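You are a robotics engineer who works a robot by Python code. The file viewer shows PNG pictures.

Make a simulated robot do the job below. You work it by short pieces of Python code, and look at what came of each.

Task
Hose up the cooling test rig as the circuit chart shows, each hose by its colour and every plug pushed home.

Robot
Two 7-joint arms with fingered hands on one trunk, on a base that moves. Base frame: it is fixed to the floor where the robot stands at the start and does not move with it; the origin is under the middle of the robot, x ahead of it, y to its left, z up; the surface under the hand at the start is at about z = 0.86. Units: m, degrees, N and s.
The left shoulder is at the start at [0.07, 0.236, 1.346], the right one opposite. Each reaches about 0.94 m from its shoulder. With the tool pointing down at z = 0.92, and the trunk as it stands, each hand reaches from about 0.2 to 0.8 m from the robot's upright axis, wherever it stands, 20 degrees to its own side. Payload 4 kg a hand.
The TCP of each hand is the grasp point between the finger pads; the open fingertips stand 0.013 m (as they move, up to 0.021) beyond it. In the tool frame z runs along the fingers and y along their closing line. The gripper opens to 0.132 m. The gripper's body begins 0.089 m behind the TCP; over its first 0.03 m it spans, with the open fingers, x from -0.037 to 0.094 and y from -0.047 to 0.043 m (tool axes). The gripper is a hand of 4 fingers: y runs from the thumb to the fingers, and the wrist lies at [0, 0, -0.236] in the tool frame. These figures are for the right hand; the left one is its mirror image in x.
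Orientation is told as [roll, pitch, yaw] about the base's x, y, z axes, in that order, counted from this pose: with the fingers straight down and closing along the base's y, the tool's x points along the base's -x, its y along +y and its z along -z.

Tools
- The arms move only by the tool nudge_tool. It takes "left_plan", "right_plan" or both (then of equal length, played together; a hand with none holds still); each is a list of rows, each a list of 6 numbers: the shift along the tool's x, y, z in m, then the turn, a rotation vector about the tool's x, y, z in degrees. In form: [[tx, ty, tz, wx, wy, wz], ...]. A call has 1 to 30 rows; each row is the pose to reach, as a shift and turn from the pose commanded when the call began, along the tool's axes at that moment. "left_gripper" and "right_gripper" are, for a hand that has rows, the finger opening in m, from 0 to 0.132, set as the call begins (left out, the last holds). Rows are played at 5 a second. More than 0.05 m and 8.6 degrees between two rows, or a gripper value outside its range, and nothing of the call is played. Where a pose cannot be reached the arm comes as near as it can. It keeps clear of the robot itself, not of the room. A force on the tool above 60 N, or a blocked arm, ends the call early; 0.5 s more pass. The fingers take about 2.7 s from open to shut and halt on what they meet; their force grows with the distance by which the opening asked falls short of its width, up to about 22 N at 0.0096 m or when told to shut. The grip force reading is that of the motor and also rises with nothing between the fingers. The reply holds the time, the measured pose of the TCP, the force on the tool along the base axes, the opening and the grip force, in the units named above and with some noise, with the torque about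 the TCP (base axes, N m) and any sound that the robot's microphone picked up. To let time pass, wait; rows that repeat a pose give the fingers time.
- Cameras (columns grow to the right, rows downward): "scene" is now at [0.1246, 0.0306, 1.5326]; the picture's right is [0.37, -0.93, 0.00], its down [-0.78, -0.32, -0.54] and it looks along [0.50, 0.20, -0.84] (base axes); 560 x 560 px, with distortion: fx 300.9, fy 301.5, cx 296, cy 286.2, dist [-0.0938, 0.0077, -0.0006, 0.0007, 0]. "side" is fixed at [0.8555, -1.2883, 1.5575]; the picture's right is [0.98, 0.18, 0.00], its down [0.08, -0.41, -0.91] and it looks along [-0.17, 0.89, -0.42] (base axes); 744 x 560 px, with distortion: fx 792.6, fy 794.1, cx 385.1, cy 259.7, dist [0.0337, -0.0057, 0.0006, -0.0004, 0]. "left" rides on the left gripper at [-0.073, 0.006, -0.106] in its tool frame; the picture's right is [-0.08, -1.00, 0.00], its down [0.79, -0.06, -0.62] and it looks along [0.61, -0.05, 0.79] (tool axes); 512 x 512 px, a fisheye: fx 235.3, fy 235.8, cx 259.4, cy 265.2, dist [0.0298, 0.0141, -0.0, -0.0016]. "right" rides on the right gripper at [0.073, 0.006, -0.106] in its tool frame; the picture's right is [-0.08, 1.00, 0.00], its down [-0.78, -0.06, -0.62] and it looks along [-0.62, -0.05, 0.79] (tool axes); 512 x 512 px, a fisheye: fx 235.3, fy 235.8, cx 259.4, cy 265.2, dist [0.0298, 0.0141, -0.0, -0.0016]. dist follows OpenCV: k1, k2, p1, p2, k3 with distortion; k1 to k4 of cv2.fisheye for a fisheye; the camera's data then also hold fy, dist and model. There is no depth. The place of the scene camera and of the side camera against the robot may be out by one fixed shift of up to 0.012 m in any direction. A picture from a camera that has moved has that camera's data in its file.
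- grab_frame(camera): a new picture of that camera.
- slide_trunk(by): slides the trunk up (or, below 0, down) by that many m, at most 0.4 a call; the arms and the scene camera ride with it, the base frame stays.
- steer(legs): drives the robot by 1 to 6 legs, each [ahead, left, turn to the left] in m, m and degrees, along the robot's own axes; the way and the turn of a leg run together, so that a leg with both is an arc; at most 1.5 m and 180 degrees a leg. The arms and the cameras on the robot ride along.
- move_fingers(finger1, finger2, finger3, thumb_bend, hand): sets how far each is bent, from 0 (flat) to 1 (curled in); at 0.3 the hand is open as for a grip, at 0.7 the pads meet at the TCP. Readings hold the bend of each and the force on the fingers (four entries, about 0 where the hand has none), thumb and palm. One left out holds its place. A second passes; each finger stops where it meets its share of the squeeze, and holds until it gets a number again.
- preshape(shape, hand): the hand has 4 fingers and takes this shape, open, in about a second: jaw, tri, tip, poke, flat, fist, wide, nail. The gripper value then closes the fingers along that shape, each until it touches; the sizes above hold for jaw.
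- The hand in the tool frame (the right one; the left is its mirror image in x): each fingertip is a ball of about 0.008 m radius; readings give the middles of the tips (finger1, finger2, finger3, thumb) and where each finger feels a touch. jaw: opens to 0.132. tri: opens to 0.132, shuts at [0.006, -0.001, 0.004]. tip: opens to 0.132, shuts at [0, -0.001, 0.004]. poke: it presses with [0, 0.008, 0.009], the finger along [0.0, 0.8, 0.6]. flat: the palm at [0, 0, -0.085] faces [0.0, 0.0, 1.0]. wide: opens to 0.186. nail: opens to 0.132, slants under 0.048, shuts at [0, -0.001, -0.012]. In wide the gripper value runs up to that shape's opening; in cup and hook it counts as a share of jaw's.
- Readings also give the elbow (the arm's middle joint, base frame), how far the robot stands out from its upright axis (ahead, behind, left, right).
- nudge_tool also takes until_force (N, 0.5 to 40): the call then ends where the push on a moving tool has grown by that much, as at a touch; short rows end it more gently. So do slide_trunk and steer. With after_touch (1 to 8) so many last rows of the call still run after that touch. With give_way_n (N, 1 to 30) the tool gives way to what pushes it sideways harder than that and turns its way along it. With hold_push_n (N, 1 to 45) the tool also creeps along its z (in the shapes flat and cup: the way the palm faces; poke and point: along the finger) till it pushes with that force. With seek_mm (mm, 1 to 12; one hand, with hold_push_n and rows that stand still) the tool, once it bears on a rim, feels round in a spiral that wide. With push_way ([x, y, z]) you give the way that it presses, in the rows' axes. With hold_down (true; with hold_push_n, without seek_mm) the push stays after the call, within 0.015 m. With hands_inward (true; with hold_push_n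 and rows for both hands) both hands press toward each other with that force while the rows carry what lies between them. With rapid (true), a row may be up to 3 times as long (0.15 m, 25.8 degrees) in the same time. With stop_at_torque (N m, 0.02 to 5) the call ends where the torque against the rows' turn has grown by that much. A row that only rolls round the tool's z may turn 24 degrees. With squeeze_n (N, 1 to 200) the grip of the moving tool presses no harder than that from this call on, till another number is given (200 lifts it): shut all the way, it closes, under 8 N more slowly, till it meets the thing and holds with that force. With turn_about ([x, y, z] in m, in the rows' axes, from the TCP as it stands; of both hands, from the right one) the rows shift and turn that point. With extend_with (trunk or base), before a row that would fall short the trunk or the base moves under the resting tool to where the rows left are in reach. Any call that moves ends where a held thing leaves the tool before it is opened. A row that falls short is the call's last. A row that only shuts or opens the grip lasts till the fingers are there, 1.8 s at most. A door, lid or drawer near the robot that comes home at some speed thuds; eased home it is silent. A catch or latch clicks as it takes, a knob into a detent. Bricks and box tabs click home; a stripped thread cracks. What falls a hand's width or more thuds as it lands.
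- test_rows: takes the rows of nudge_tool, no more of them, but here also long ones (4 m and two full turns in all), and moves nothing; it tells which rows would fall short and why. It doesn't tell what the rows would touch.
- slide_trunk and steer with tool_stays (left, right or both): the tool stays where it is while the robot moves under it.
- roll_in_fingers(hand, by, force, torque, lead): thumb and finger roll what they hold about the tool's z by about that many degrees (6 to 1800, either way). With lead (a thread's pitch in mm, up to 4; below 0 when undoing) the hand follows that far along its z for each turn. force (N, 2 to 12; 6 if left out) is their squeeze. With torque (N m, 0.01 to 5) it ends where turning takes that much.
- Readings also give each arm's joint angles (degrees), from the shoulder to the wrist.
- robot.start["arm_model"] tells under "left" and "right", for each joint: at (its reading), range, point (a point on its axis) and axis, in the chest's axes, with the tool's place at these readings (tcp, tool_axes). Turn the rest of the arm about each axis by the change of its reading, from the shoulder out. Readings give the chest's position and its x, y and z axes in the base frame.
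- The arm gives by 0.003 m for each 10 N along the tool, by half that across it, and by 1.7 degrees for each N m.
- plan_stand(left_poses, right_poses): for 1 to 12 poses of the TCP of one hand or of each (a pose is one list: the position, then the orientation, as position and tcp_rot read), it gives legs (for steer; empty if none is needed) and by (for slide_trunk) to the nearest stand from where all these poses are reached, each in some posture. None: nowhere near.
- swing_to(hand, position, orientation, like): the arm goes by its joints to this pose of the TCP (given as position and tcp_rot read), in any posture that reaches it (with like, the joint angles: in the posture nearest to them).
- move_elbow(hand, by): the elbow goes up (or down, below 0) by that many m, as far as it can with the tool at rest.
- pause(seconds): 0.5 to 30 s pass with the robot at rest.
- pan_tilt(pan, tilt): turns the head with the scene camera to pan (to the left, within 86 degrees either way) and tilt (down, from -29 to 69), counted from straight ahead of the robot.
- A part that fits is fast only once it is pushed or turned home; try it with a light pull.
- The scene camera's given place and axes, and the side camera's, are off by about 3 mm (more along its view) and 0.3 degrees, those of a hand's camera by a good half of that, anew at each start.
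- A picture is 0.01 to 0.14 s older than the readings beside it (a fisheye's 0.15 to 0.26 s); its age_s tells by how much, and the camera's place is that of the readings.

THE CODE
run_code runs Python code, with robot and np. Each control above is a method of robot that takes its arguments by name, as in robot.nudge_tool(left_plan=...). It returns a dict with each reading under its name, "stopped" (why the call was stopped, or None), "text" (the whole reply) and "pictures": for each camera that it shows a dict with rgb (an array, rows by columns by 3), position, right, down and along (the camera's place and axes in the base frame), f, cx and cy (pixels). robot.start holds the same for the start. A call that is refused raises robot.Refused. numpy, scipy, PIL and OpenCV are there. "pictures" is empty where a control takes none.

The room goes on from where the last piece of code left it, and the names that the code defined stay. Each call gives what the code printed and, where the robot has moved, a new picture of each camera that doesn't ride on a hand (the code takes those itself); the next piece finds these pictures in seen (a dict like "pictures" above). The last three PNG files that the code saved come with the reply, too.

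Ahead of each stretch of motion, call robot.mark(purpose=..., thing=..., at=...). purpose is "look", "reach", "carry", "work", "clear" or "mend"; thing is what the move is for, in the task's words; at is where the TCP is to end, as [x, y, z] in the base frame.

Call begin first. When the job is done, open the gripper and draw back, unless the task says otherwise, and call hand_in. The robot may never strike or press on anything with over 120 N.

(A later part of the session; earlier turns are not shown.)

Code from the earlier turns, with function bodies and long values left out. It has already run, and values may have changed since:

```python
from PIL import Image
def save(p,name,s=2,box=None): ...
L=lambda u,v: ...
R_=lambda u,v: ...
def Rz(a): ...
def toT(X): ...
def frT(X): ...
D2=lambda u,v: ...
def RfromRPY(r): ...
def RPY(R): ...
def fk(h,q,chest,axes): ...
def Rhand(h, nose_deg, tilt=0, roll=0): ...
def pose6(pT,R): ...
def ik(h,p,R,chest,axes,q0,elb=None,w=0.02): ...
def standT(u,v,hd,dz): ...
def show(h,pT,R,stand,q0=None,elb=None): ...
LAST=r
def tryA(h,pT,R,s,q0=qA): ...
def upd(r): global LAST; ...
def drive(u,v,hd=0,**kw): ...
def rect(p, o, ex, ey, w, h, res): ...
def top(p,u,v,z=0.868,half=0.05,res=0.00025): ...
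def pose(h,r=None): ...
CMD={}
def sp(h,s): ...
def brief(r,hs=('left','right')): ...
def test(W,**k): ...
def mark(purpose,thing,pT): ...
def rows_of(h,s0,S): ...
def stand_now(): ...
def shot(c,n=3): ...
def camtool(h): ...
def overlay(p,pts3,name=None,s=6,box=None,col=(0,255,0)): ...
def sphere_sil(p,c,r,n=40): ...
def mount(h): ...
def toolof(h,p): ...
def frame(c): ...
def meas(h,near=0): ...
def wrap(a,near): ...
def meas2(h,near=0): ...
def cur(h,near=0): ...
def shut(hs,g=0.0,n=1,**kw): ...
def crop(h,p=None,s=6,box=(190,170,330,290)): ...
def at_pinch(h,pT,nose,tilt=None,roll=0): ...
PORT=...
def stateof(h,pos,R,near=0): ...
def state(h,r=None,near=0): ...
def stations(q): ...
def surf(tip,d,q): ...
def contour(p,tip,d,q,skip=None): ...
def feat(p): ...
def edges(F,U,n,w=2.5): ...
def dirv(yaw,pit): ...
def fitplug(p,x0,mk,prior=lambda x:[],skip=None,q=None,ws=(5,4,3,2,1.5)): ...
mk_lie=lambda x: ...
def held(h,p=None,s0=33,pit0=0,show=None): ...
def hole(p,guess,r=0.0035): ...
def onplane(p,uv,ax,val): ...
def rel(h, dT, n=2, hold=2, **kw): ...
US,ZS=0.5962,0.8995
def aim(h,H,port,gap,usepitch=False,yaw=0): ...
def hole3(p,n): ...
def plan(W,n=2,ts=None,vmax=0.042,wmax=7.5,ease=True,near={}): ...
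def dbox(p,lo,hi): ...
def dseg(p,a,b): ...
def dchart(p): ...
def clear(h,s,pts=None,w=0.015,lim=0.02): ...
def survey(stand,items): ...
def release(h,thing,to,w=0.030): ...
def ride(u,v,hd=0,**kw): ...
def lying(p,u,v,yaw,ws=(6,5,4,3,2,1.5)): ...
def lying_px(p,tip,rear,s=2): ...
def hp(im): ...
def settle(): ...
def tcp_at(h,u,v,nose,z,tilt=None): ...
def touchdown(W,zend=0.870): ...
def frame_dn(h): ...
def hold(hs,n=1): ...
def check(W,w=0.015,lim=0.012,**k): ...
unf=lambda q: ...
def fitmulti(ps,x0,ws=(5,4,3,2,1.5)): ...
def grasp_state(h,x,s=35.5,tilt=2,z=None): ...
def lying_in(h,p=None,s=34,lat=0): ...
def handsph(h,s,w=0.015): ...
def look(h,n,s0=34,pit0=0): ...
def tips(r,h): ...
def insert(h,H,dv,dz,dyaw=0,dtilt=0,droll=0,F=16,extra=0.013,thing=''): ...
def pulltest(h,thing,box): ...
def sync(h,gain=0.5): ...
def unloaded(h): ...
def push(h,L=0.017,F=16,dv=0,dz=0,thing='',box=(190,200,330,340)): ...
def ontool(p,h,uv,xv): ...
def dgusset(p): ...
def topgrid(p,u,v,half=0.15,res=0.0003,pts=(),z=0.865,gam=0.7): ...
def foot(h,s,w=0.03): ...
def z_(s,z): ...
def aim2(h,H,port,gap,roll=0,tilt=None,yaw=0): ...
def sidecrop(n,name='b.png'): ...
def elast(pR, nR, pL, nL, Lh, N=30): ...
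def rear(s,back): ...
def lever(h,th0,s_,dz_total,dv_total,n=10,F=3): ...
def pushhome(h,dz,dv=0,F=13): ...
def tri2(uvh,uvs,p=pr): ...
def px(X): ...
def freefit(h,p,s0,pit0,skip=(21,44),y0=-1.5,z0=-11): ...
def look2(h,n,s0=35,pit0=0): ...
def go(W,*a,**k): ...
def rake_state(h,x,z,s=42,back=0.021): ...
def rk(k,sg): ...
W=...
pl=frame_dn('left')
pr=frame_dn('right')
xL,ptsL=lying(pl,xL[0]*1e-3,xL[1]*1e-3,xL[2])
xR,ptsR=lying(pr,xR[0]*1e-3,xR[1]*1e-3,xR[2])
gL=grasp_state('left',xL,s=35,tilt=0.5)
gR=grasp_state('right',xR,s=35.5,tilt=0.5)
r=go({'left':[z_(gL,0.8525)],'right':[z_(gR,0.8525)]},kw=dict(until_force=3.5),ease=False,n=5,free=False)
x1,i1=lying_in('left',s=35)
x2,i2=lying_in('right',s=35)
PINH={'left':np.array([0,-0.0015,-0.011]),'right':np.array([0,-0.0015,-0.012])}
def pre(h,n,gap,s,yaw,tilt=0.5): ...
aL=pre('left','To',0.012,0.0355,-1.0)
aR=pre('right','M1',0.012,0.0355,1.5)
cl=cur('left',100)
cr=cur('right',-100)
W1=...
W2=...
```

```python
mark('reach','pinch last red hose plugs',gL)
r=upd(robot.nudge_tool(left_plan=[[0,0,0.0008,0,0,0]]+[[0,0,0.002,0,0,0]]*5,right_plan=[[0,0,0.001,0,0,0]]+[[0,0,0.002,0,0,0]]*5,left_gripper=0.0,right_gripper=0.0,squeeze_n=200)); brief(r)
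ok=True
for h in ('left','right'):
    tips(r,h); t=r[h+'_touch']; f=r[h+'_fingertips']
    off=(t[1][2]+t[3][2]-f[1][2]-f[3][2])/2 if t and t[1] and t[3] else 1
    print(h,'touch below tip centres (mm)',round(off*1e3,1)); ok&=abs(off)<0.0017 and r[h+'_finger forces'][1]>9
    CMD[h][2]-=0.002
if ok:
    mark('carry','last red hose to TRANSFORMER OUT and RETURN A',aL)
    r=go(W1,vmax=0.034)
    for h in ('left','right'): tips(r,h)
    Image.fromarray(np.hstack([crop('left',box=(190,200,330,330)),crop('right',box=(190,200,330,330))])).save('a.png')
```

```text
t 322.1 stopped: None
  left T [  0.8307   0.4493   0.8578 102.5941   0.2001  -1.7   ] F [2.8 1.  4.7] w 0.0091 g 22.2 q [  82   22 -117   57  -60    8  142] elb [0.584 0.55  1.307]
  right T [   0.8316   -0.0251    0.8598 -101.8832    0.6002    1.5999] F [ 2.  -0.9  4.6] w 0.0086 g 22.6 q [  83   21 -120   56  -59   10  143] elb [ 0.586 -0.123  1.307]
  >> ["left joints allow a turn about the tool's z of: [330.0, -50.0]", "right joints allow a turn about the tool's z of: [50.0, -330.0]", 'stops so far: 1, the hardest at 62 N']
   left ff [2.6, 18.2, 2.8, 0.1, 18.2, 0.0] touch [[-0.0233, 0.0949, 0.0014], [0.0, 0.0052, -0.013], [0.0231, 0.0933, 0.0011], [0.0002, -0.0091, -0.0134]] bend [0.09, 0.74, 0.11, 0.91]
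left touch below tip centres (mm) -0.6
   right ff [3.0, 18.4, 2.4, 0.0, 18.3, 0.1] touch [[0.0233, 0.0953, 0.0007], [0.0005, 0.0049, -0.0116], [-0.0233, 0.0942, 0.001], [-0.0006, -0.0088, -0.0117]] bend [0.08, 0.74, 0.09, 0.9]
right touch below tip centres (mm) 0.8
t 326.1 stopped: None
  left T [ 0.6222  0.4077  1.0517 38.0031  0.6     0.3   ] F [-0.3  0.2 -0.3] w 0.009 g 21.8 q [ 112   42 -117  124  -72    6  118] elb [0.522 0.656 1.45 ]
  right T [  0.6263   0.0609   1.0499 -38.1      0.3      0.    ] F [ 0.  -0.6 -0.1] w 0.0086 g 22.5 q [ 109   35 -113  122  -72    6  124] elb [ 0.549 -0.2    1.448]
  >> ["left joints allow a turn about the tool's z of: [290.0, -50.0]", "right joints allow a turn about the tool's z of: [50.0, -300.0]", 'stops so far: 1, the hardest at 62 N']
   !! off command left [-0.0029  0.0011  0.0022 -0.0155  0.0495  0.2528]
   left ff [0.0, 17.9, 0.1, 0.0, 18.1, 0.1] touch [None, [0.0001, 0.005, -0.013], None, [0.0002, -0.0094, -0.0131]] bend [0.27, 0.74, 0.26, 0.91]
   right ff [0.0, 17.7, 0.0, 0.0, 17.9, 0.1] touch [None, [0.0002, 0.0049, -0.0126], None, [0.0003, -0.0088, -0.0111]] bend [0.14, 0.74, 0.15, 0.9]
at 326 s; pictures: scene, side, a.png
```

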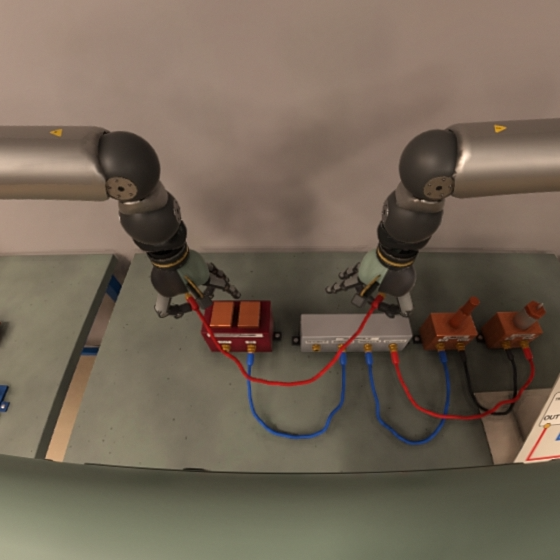

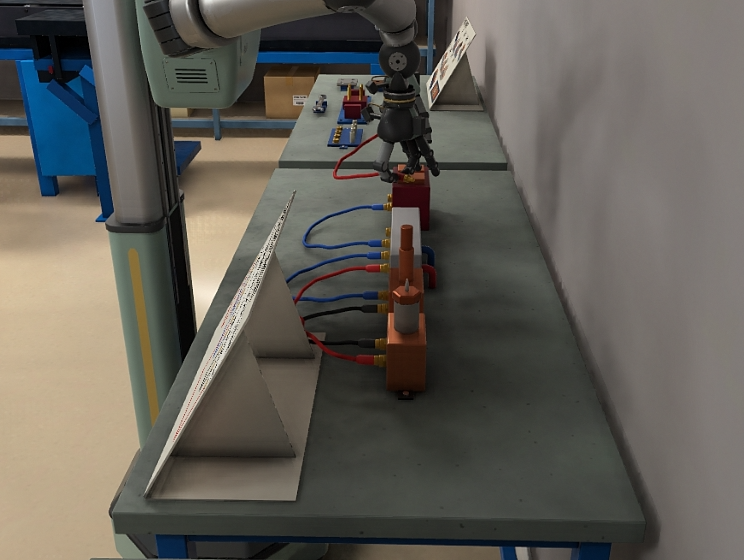

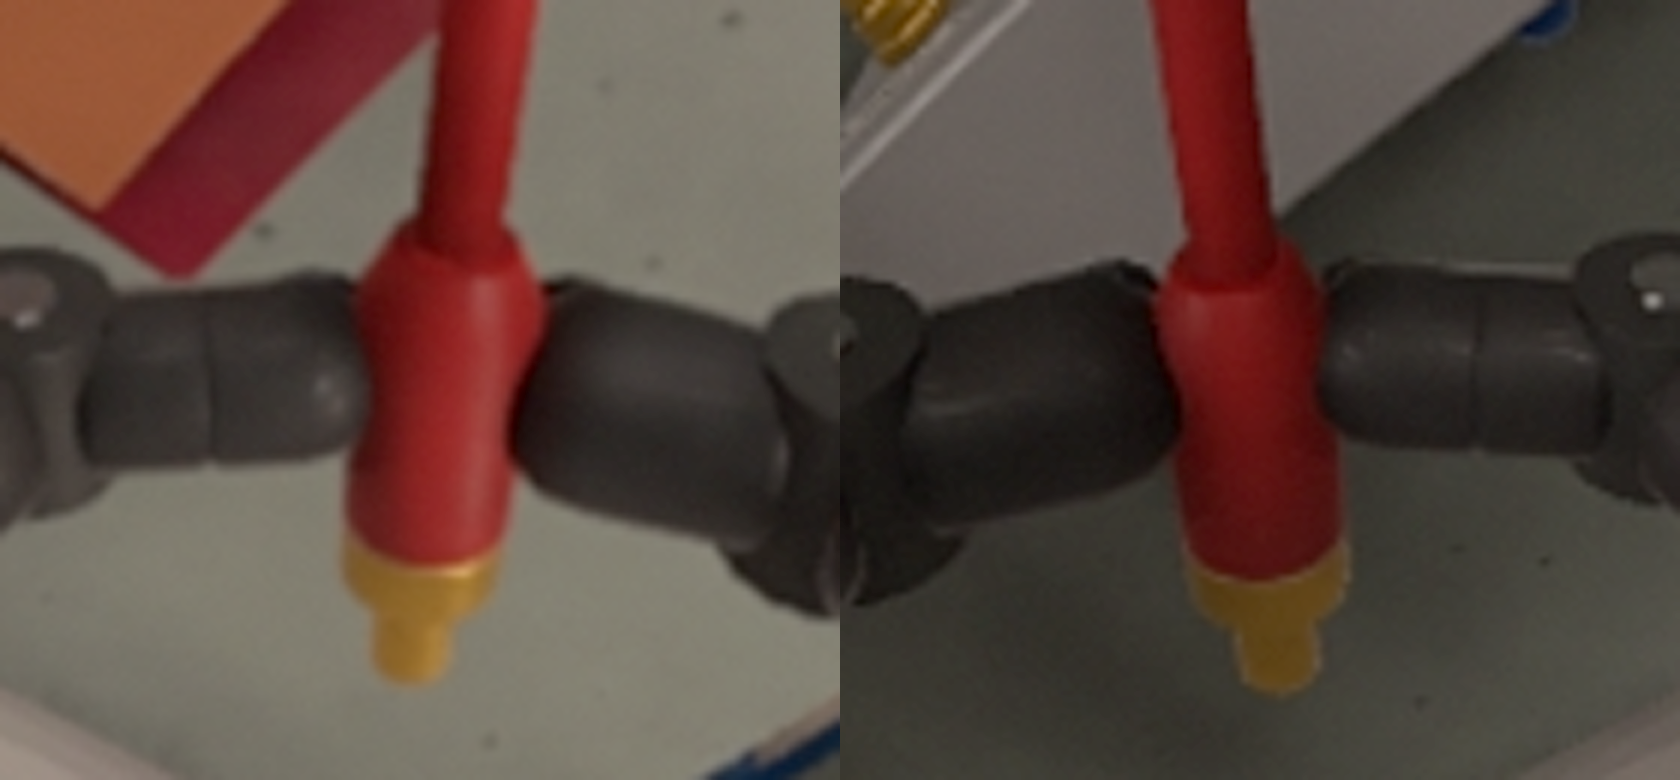

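```python
PINH['left']=np.array([0,-0.0015,-0.013])
aL[2]=0.8885
W2['left'][-1]=aL
mark('carry','red hose to TRANSFORMER OUT and RETURN A',aL)
r=upd(robot.move_fingers(finger1=0.06,finger3=0.06,hand='left'))
r=go(W2,vmax=0.03,rest=2)
brief(r,['left','right']); tips(r,'left'); tips(r,'right')
H=look2('left','To',s0=35.5)
```

```text
t 329.8 stopped: None
  left T [ 0.5495  0.3736  0.8859 -0.9     0.6     0.    ] F [ 0.2 -0.   0.5] w 0.1012 g 18.0 q [  90   34 -126  123  -58  -20   83] elb [0.56  0.616 1.349]
  right T [0.5513 0.1665 0.8862 1.7028 0.8    0.2   ] F [-0.1  0.3 -0.2] w 0.0086 g 21.8 q [  90   11 -123  114  -59  -14   98] elb [ 0.603 -0.069  1.348]
  >> ["left joints allow a turn about the tool's z of: [260.0, -90.0]", "right joints allow a turn about the tool's z of: [80.0, -280.0]", 'stops so far: 1, the hardest at 62 N']
t 329.8 stopped: None
  left T [ 0.5495  0.3736  0.8859 -0.9     0.6     0.    ] F [ 0.2 -0.   0.5] w 0.1012 g 18.0 q [  90   34 -126  123  -58  -20   83] elb [0.56  0.616 1.349]
  right T [0.5513 0.1665 0.8862 1.7028 0.8    0.2   ] F [-0.1  0.3 -0.2] w 0.0086 g 21.8 q [  90   11 -123  114  -59  -14   98] elb [ 0.603 -0.069  1.348]
  >> ["left joints allow a turn about the tool's z of: [260.0, -90.0]", "right joints allow a turn about the tool's z of: [80.0, -280.0]", 'stops so far: 1, the hardest at 62 N']
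   left ff [0.0, 18.0, 0.1, 0.0, 18.0, 0.1] touch [None, [0.0005, 0.0052, -0.0129], None, [-0.0004, -0.0091, -0.0133]] bend [0.06, 0.74, 0.06, 0.91]
   right ff [0.0, 17.7, 0.0, 0.0, 17.7, 0.0] touch [None, [0.0005, 0.0044, -0.0124], None, [-0.0002, -0.0086, -0.0126]] bend [0.14, 0.74, 0.15, 0.9]
left s,yaw,pitch,dy,dz [33.82 -1.78  4.77 -0.46  0.36] rms 0.63 tipT [0.5834 0.3753 0.9029] hand [ 0.5498  0.3744  0.8874 -0.9205  0.5681  0.1469]
hole [0.5971 0.3749 0.9006] hole-tip (mm) [13.7 -0.4 -2.2]
at 330 s; pictures: scene, side, a.png, b.png
```

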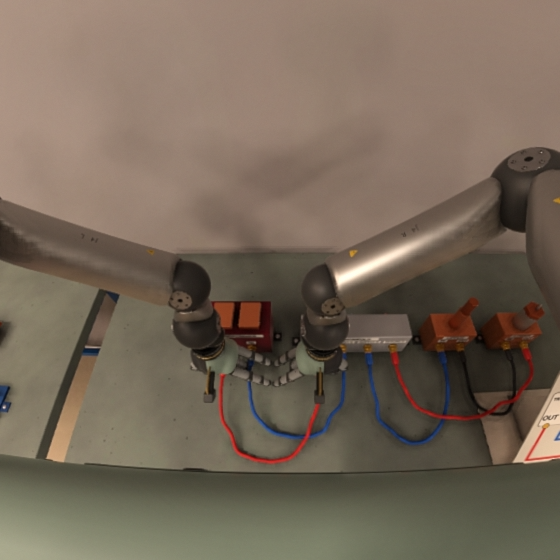

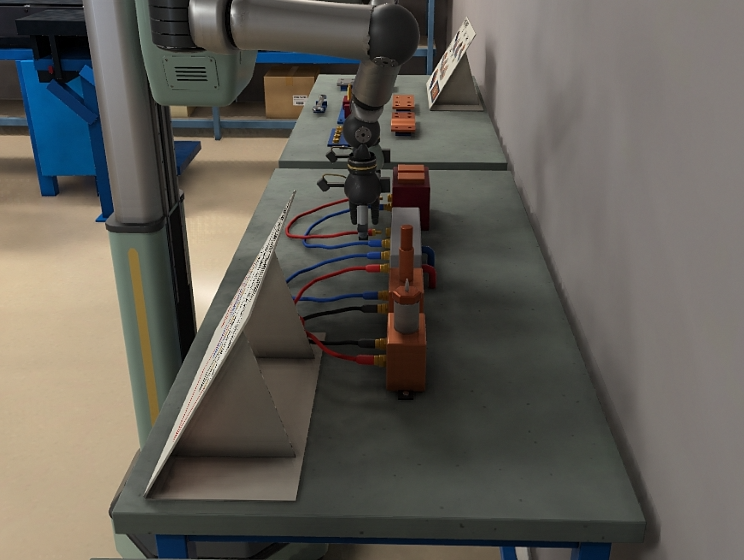

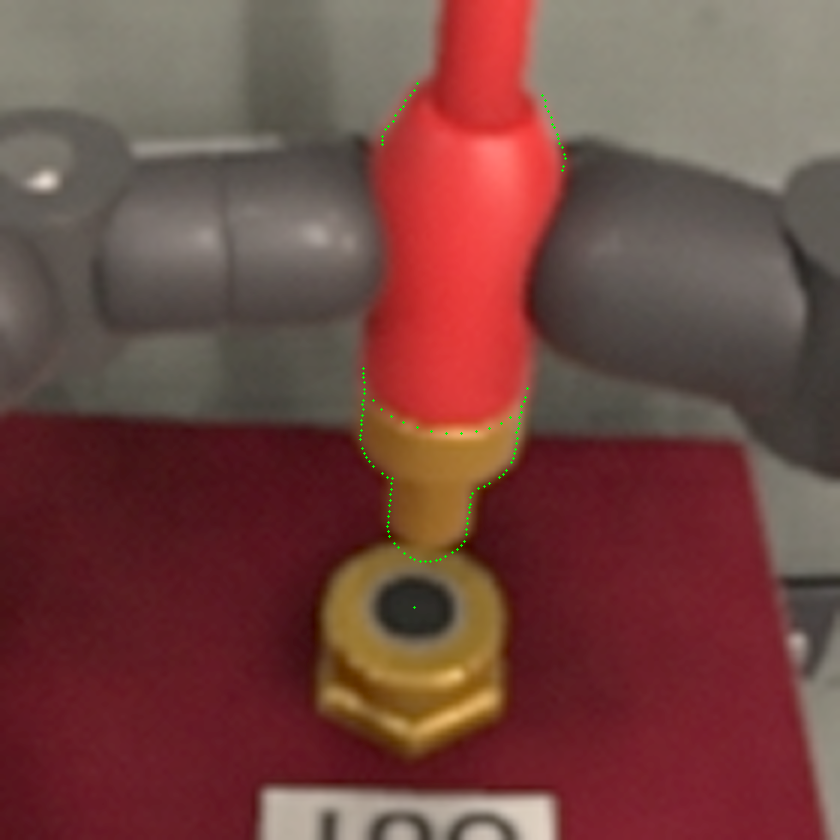

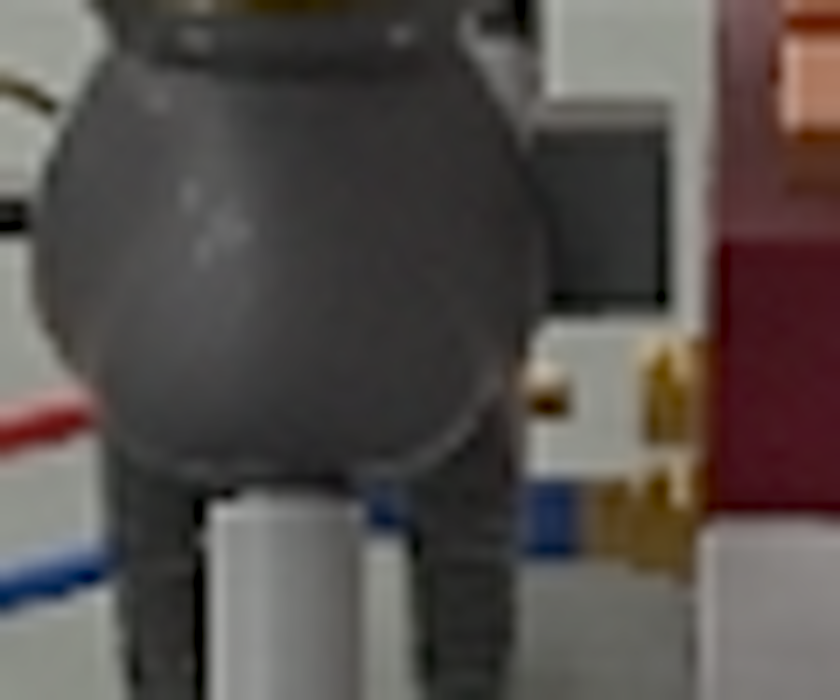

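```python
HL=H
r=insert('left',HL,-0.0003,-0.0006,dyaw=1.2,F=17,extra=0.014,thing='red plug into TRANSFORMER OUT')
print(r['text'][-400:])
sidecrop('To')
```

```text
t 332.2 stopped: stopped in row 10 (left hand): the force on the tool changed by as much as was asked; the commanded pose now lies on the row's line, as far along as the tool got
  left T [0.5678 0.3726 0.8857 0.2    0.3    0.    ] F [-4.5  1.4  2.5] w 0.1012 g 19.5 q [  89   33 -125  119  -59  -17   82] elb [0.562 0.614 1.344]
  >> ["left joints allow a turn about the tool's z of: [260.0, -90.0]", 'stops so far: 1, the hardest at 62 N', "stopped in row 10 (left hand): the force on the tool changed by as much as was asked; the commanded pose now lies on the row's line, as far along as the tool got"]
  depth est (mm) 5.5 hand [ 0.569   0.3727  0.8859  0.2234  0.3026 -0.0797]
   left ff [0.0, 18.6, 0.0, 0.0, 20.5, 0.1] touch [None, [0.0002, 0.0061, -0.0129], None, [0.0005, -0.0096, -0.0131]] bend [0.06, 0.74, 0.06, 0.91]

stands out: [0.486, 0.288, 0.485, 0.353]
chest position: [0.1557, 0.2372, 1.3657]
chest axes: [[0.9874, 0.1582, -0.0028], [-0.1582, 0.9874, -0.0007], [0.0026, 0.0011, 1.0]]
head pan, tilt: [0.0, 55.0]
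stops so far: 1, the hardest at 62 N
stopped in row 10 (left hand): the force on the tool changed by as much as was asked; the commanded pose now lies on the row's line, as far along as the tool got
at 332 s; pictures: scene, side, a.png, b.png
```

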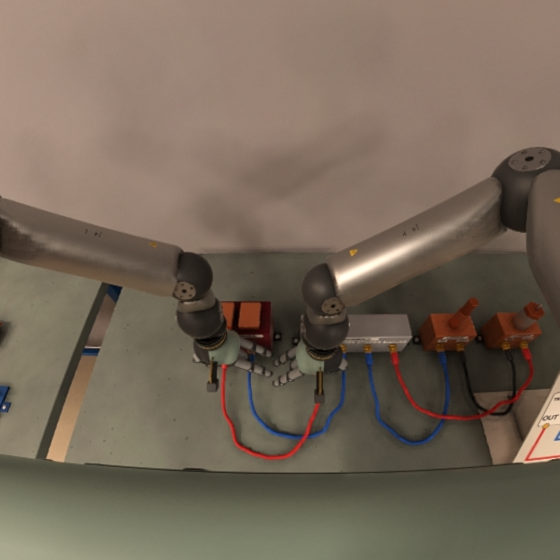

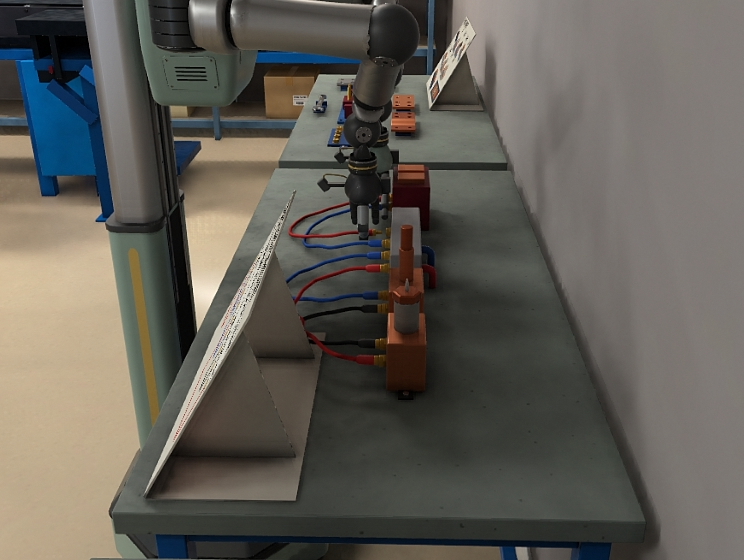

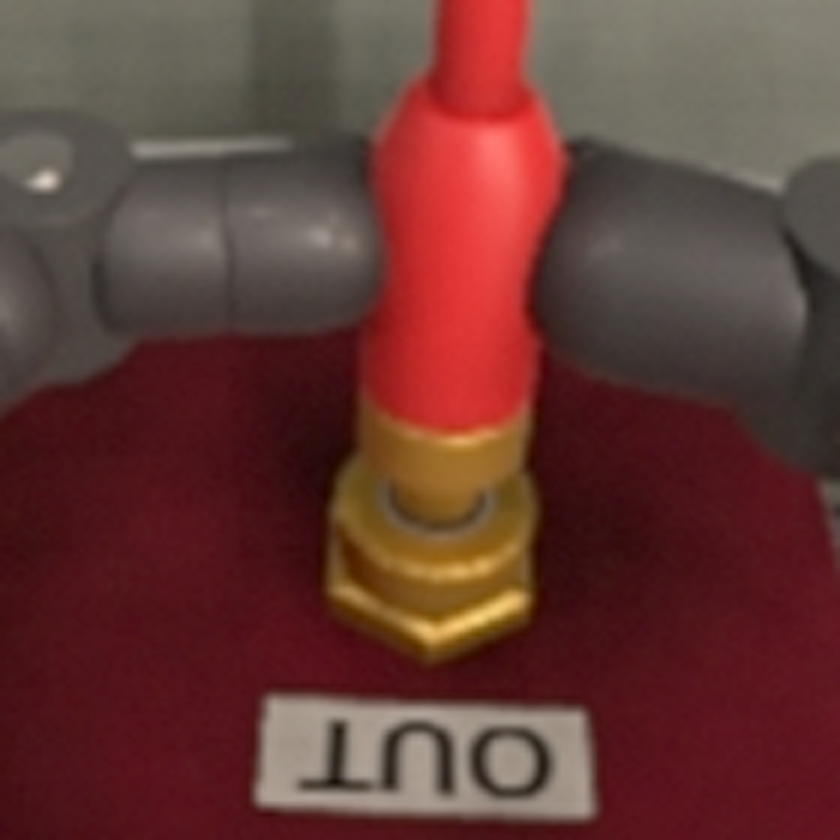

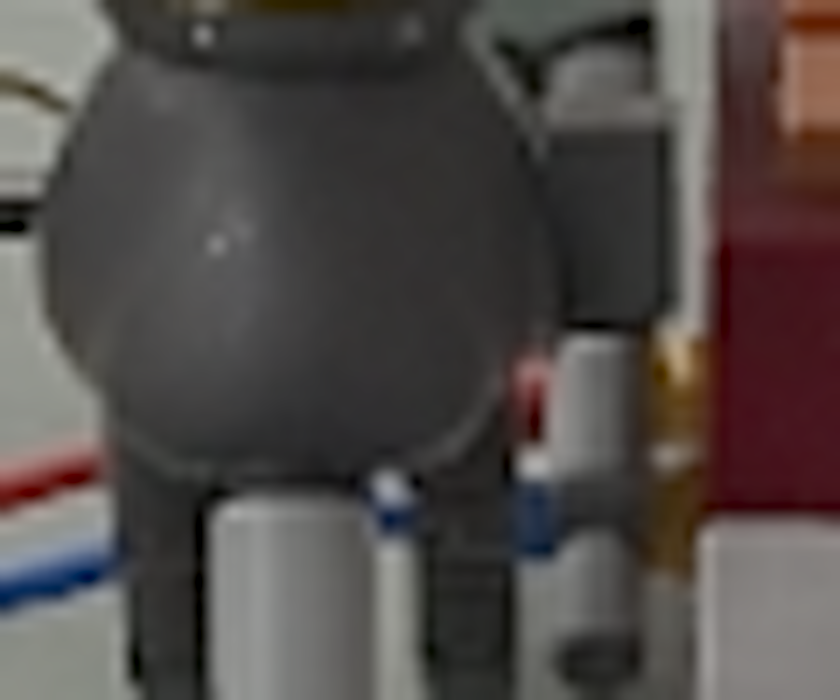

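```python
r=push('left',L=0.021,F=15,dv=0.0005,dz=0.001,thing='red plug into TRANSFORMER OUT',box=HL['box'])
print([l for l in r['text'].split('\n') if 'heard' in l], meas2('left'))
```

```text
t 334.2 stopped: stopped in row 7 (left hand): the force on the tool changed by as much as was asked; the commanded pose now lies on the row's line, as far along as the tool got heard: snap
  left T [ 0.5737  0.3722  0.8864 -0.1007  0.4    -0.1   ] F [-4.9  0.3  0. ] w 0.1012 g 19.1 q [  90   33 -124  119  -59  -17   81] elb [0.563 0.616 1.347]
  >> ["left joints allow a turn about the tool's z of: [260.0, -90.0]", 'heard: snap', 'stops so far: 1, the hardest at 62 N', "stopped in row 7 (left hand): the force on the tool changed by as much as was asked; the commanded pose now lies on the row's line, as far along as the tool got"]
  moved (mm) [ 5.6 -0.2  0.9]
   left ff [0.1, 18.9, 0.1, 0.0, 20.0, 0.0] touch [None, [0.0, 0.0046, -0.0133], None, [0.0004, -0.0096, -0.0128]] bend [0.06, 0.74, 0.06, 0.91]
['heard: snap'] [ 0.5746  0.3725  0.8868 -0.0692  0.4372 -0.1295]
at 334 s; pictures: scene, side, a.png
```

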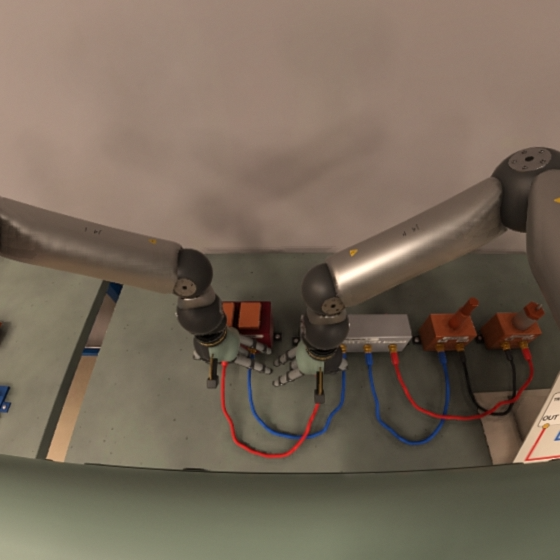

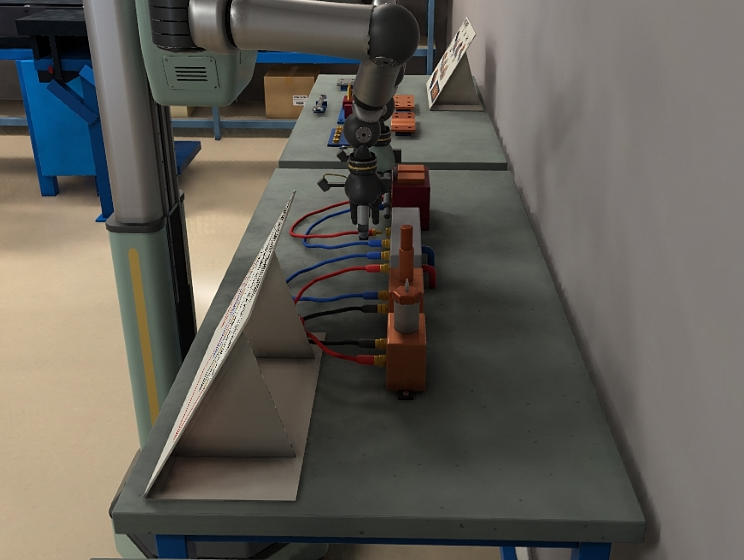

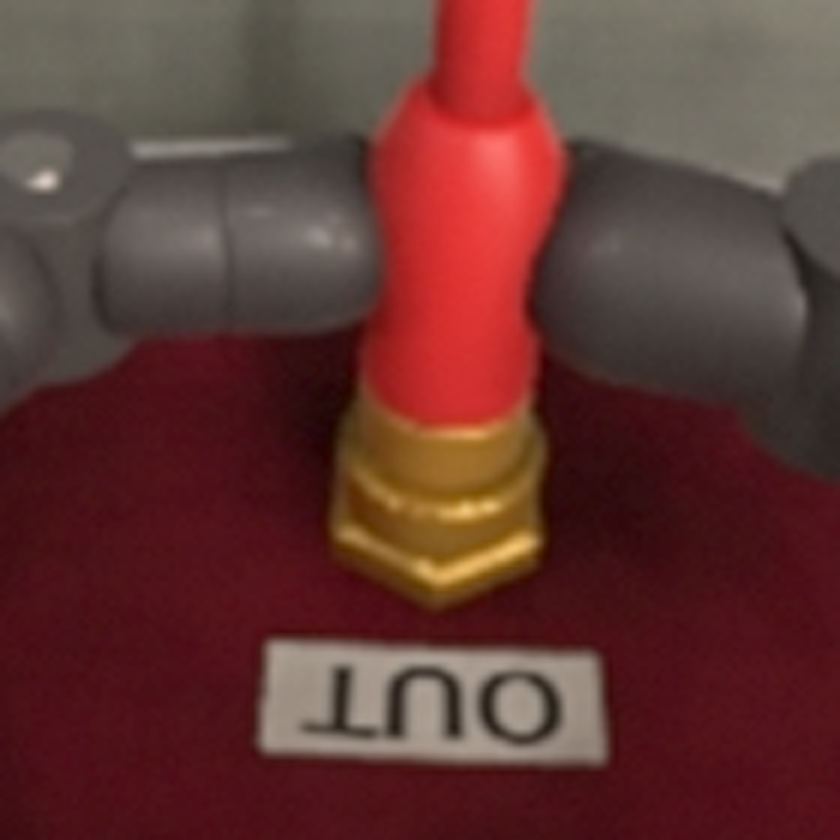

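```python
r=pulltest('left','red plug in TRANSFORMER OUT',HL['box'])
import shutil; shutil.copy('b.png','c.png')
HR=look2('right','M1',s0=36.5)
tips(LAST,'right')
```

```text
t 335.0 stopped: None
  left T [ 0.5732  0.3722  0.8863 -0.0009  0.5    -0.1   ] F [3.4 0.9 2. ] w 0.1012 g 19.9 q [  90   34 -124  119  -59  -17   81] elb [0.562 0.617 1.35 ]
  >> ["left joints allow a turn about the tool's z of: [260.0, -90.0]", 'stops so far: 1, the hardest at 62 N']
  moved (mm) [-0.7 -0.4 -0.2]
right s,yaw,pitch,dy,dz [37.96  1.99  1.69  0.5   2.  ] rms 0.53 tipT [0.5881 0.167  0.8987] hand [0.5503 0.1667 0.8876 1.5288 0.8167 0.1991]
hole [0.5962 0.1656 0.8995] hole-tip (mm) [ 8.1 -1.4  0.7]
   right ff [0.1, 17.8, 0.0, 0.0, 18.0, 0.0] touch [None, [0.0002, 0.005, -0.0112], None, [0.0, -0.0093, -0.0135]] bend [0.14, 0.74, 0.15, 0.9]
at 335 s; pictures: scene, side, c.png, a.png, b.png
```

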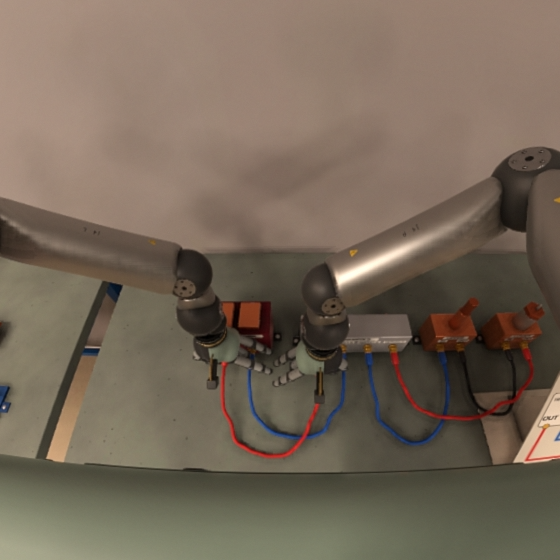

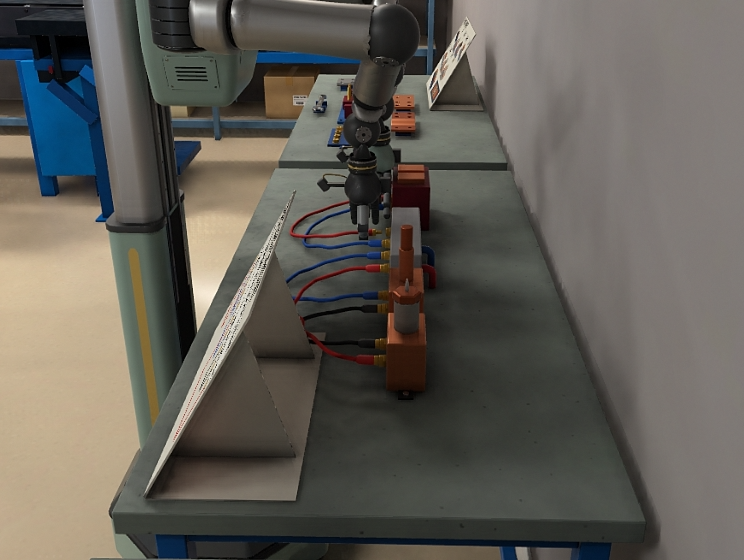

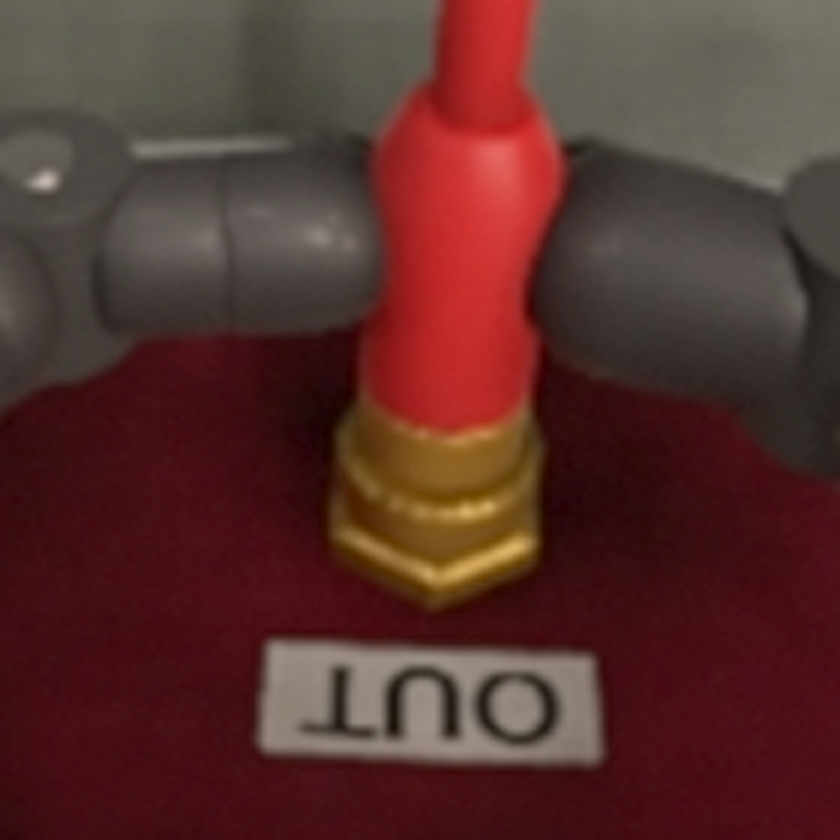

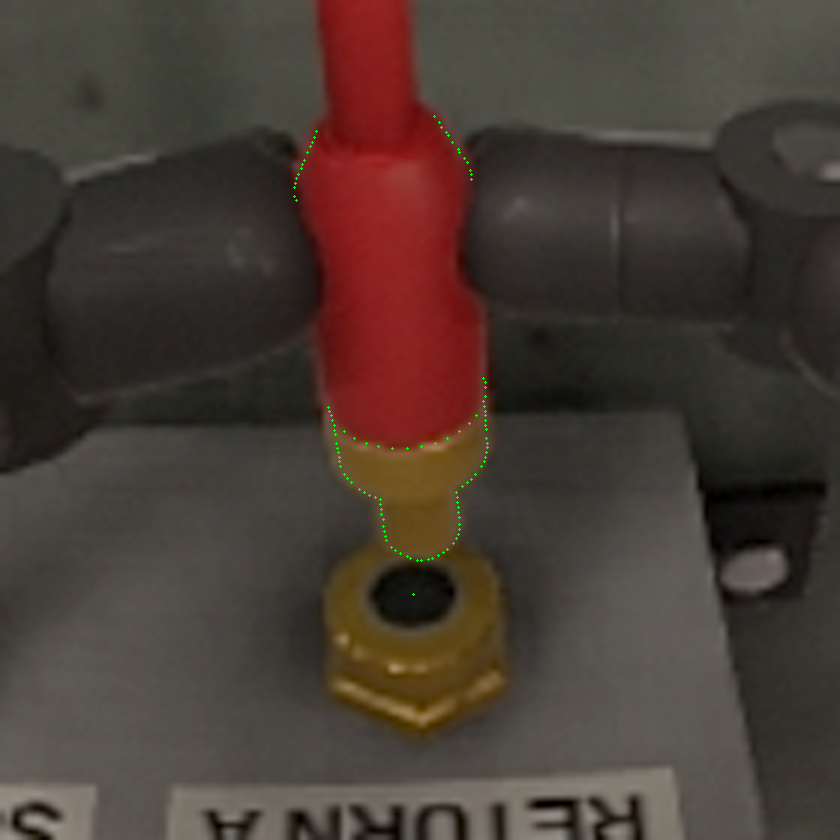

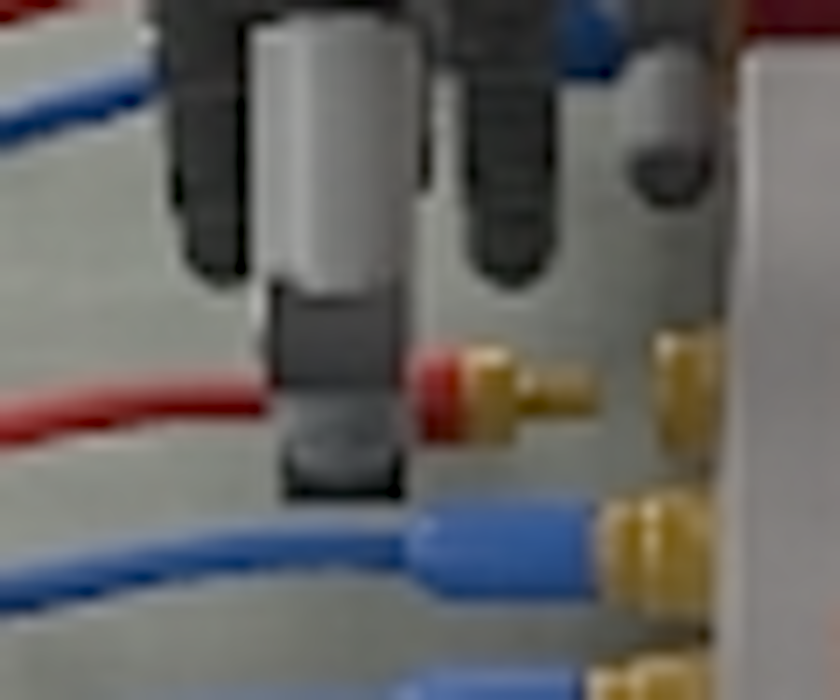

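```python
r=insert('right',HR,-0.0012,0.0007,dyaw=-1.5,F=17,extra=0.014,thing='red plug into RETURN A')
print([l for l in r['text'].split('\n') if 'heard' in l]); brief(r,['left'])
sidecrop('M1')
```

```text
t 338.0 stopped: stopped in row 12 (right hand): the force on the tool changed by as much as was asked; the commanded pose now lies on the row's line, as far along as the tool got heard: snap
  right T [0.573  0.1668 0.8875 0.1024 0.7    0.2   ] F [-2.8 -0.7  1.7] w 0.0087 g 21.7 q [  90   12 -122  111  -59  -12   96] elb [ 0.604 -0.072  1.344]
  >> ["right joints allow a turn about the tool's z of: [80.0, -280.0]", 'heard: snap', 'stops so far: 1, the hardest at 62 N', "stopped in row 12 (right hand): the force on the tool changed by as much as was asked; the commanded pose now lies on the row's line, as far along as the tool got"]
  depth est (mm) 13.9 hand [0.5722 0.1673 0.8875 0.0905 0.7002 0.2033]
   right ff [0.0, 18.4, 0.0, 0.0, 20.4, 0.0] touch [None, [0.0001, 0.0044, -0.0125], None, [-0.0003, -0.0092, -0.0127]] bend [0.14, 0.74, 0.15, 0.9]
['heard: snap']
t 338.0 stopped: stopped in row 12 (right hand): the force on the tool changed by as much as was asked; the commanded pose now lies on the row's line, as far along as the tool got heard: snap
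  left T [0.5733 0.3723 0.8865 0.2    0.5    0.    ] F [-0.6  1.  -0.3] w 0.1012 g 18.8 q [  89   34 -124  119  -59  -17   81] elb [0.56  0.617 1.345]
  >> ["right joints allow a turn about the tool's z of: [80.0, -280.0]", 'heard: snap', 'stops so far: 1, the hardest at 62 N', "stopped in row 12 (right hand): the force on the tool changed by as much as was asked; the commanded pose now lies on the row's line, as far along as the tool got"]
at 338 s; pictures: scene, side, a.png, b.png
```

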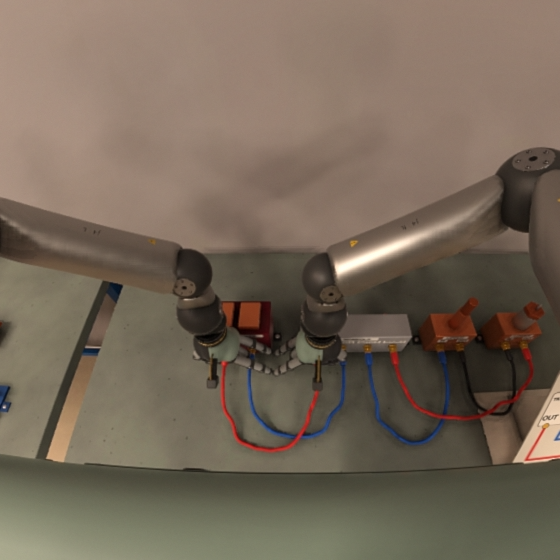

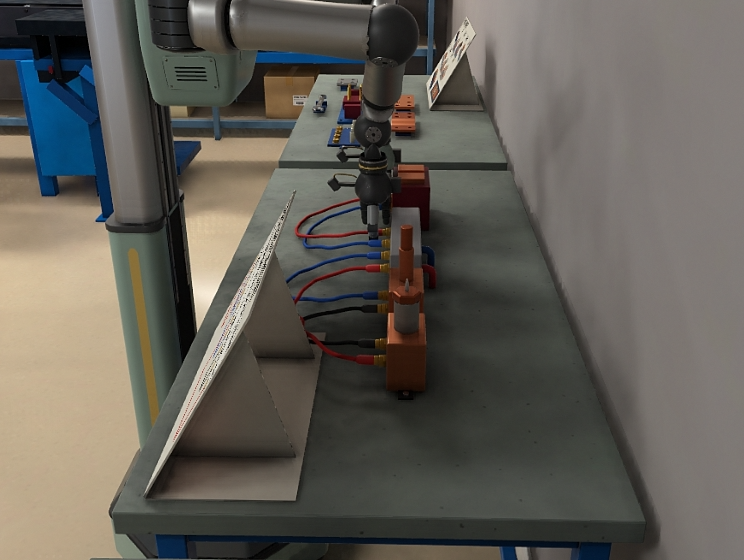

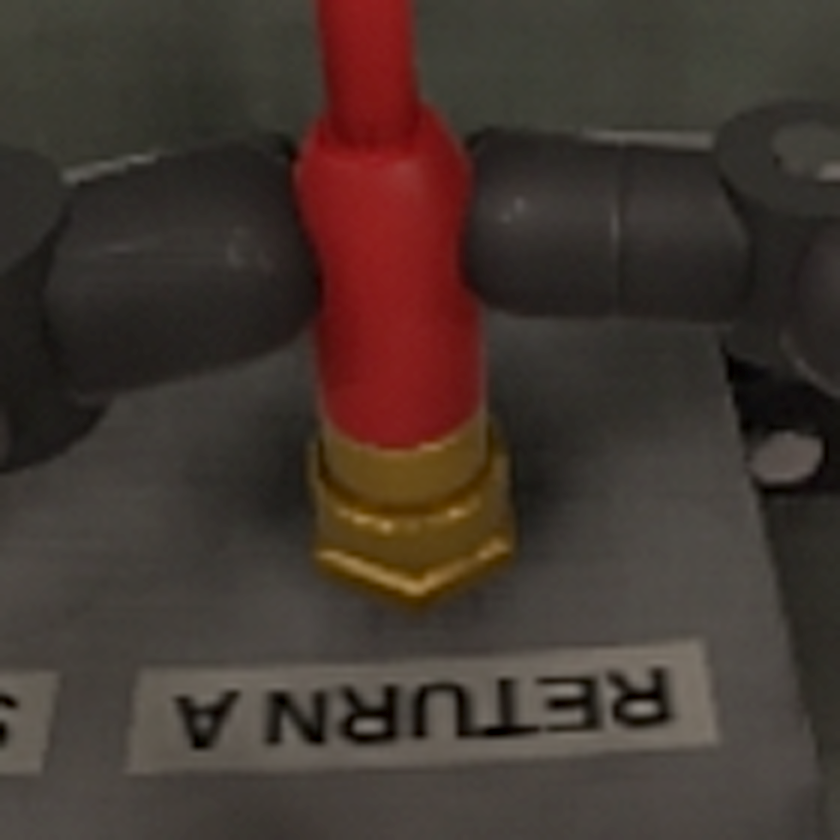

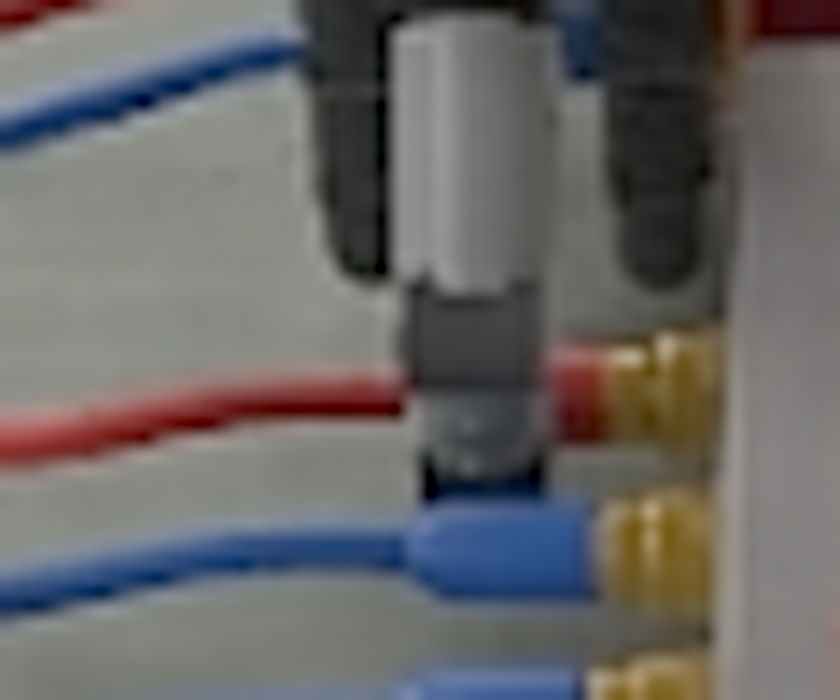

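```python
r=pulltest('right','red plug in RETURN A',HR['box'])
print([k for k in LAST.keys()])
for h in ('left','right'):
    for k in LAST:
        if k.startswith(h) and 'tip' in k: print(k,LAST[k])
```

```text
t 339.0 stopped: None
  right T [0.5725 0.1666 0.8874 0.1012 0.7    0.1   ] F [ 1.9 -0.4  2. ] w 0.0087 g 22.2 q [  90   12 -122  111  -59  -12   96] elb [ 0.604 -0.075  1.346]
  >> ["right joints allow a turn about the tool's z of: [80.0, -280.0]", 'stops so far: 1, the hardest at 62 N']
  moved (mm) [-0.5 -0.2 -0.1]
['stopped', 'text', 'time_s', 'left_position', 'left_tcp_rot', 'left_wrist_force', 'left_mean force', 'left_moment', 'left_grip_width', 'left_gripper_force', 'left_shape', 'left_bend', 'left_finger forces', 'left_fingertips', 'left_touch', 'left_joint angles', 'left_elbow', 'right_position', 'right_tcp_rot', 'right_wrist_force', 'right_mean force', 'right_moment', 'right_grip_width', 'right_gripper_force', 'right_shape', 'right_bend', 'right_finger forces', 'right_fingertips', 'right_touch', 'right_joint angles', 'right_elbow', "right joints allow a turn about the tool's z of", 'trunk travel left (down, up)', 'robot x, y, heading', 'stands out', 'chest position', 'chest axes', 'head pan, tilt', 'stops so far', 'pictures']
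left_fingertips [[-0.0227, 0.0981, -0.0079], [0.0003, 0.0101, -0.012], [0.0236, 0.098, -0.0079], [0.0004, -0.0166, -0.0136]]
right_fingertips [[0.0235, 0.0891, -0.0006], [0.0005, 0.0098, -0.0119], [-0.023, 0.0874, -0.0012], [-0.0001, -0.0158, -0.013]]
at 339 s; pictures: scene, side, b.png
```

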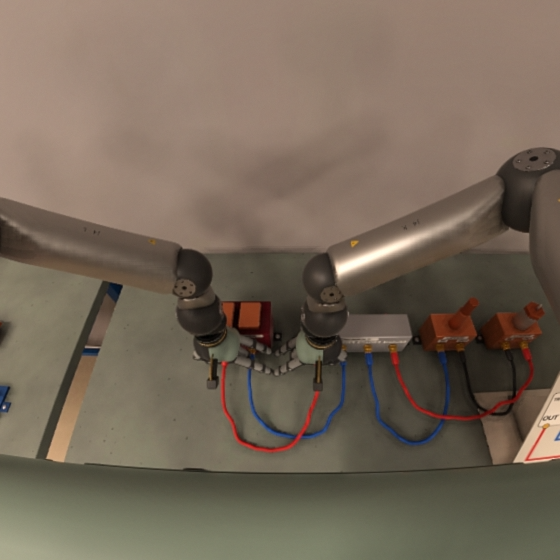

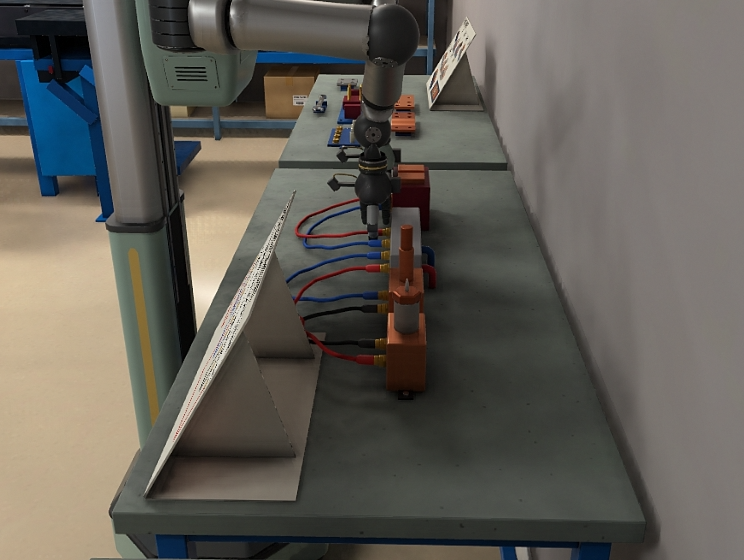

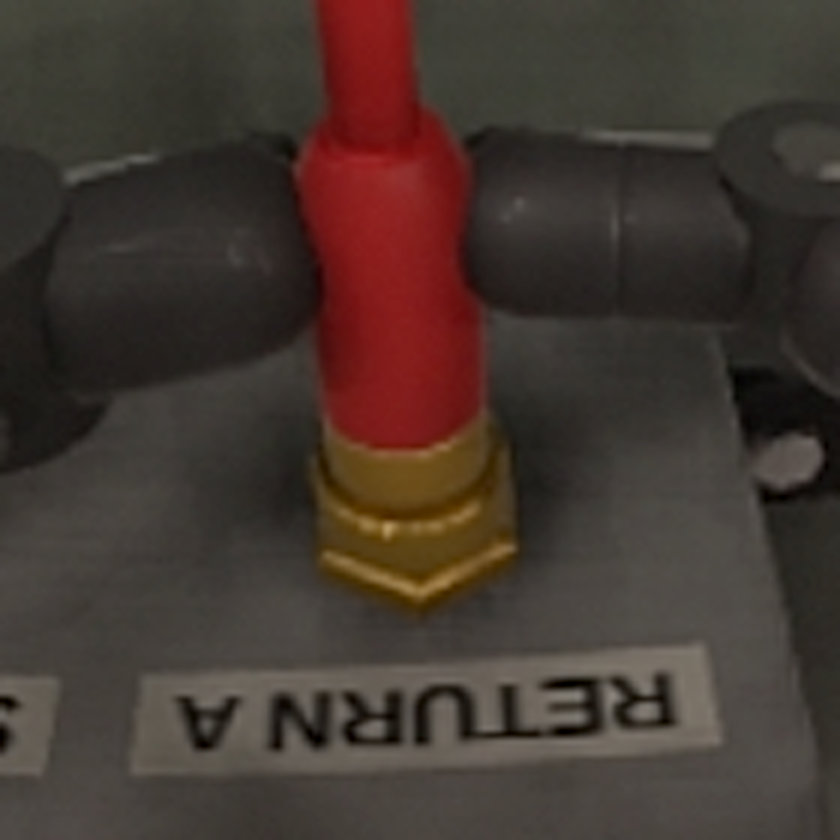

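```python
r=rel('right',np.array([-0.002,0.,0.]),n=1,hold=2)
print(toT(r['right_mean force']))
Image.fromarray(crop('right',box=HR['box'])).save('a.png')
```

```text
t 339.7 stopped: None
  right T [0.5719 0.1666 0.8864 0.0031 0.9    0.2   ] F [ 6.5  1.  -0.2] w 0.0086 g 22.0 q [  90   12 -122  111  -60  -13   96] elb [ 0.601 -0.073  1.346]
  >> ["right joints allow a turn about the tool's z of: [80.0, -280.0]", 'stops so far: 1, the hardest at 62 N']
[5.6836 0.5983 0.29  ]
at 340 s; pictures: scene, side, a.png
```

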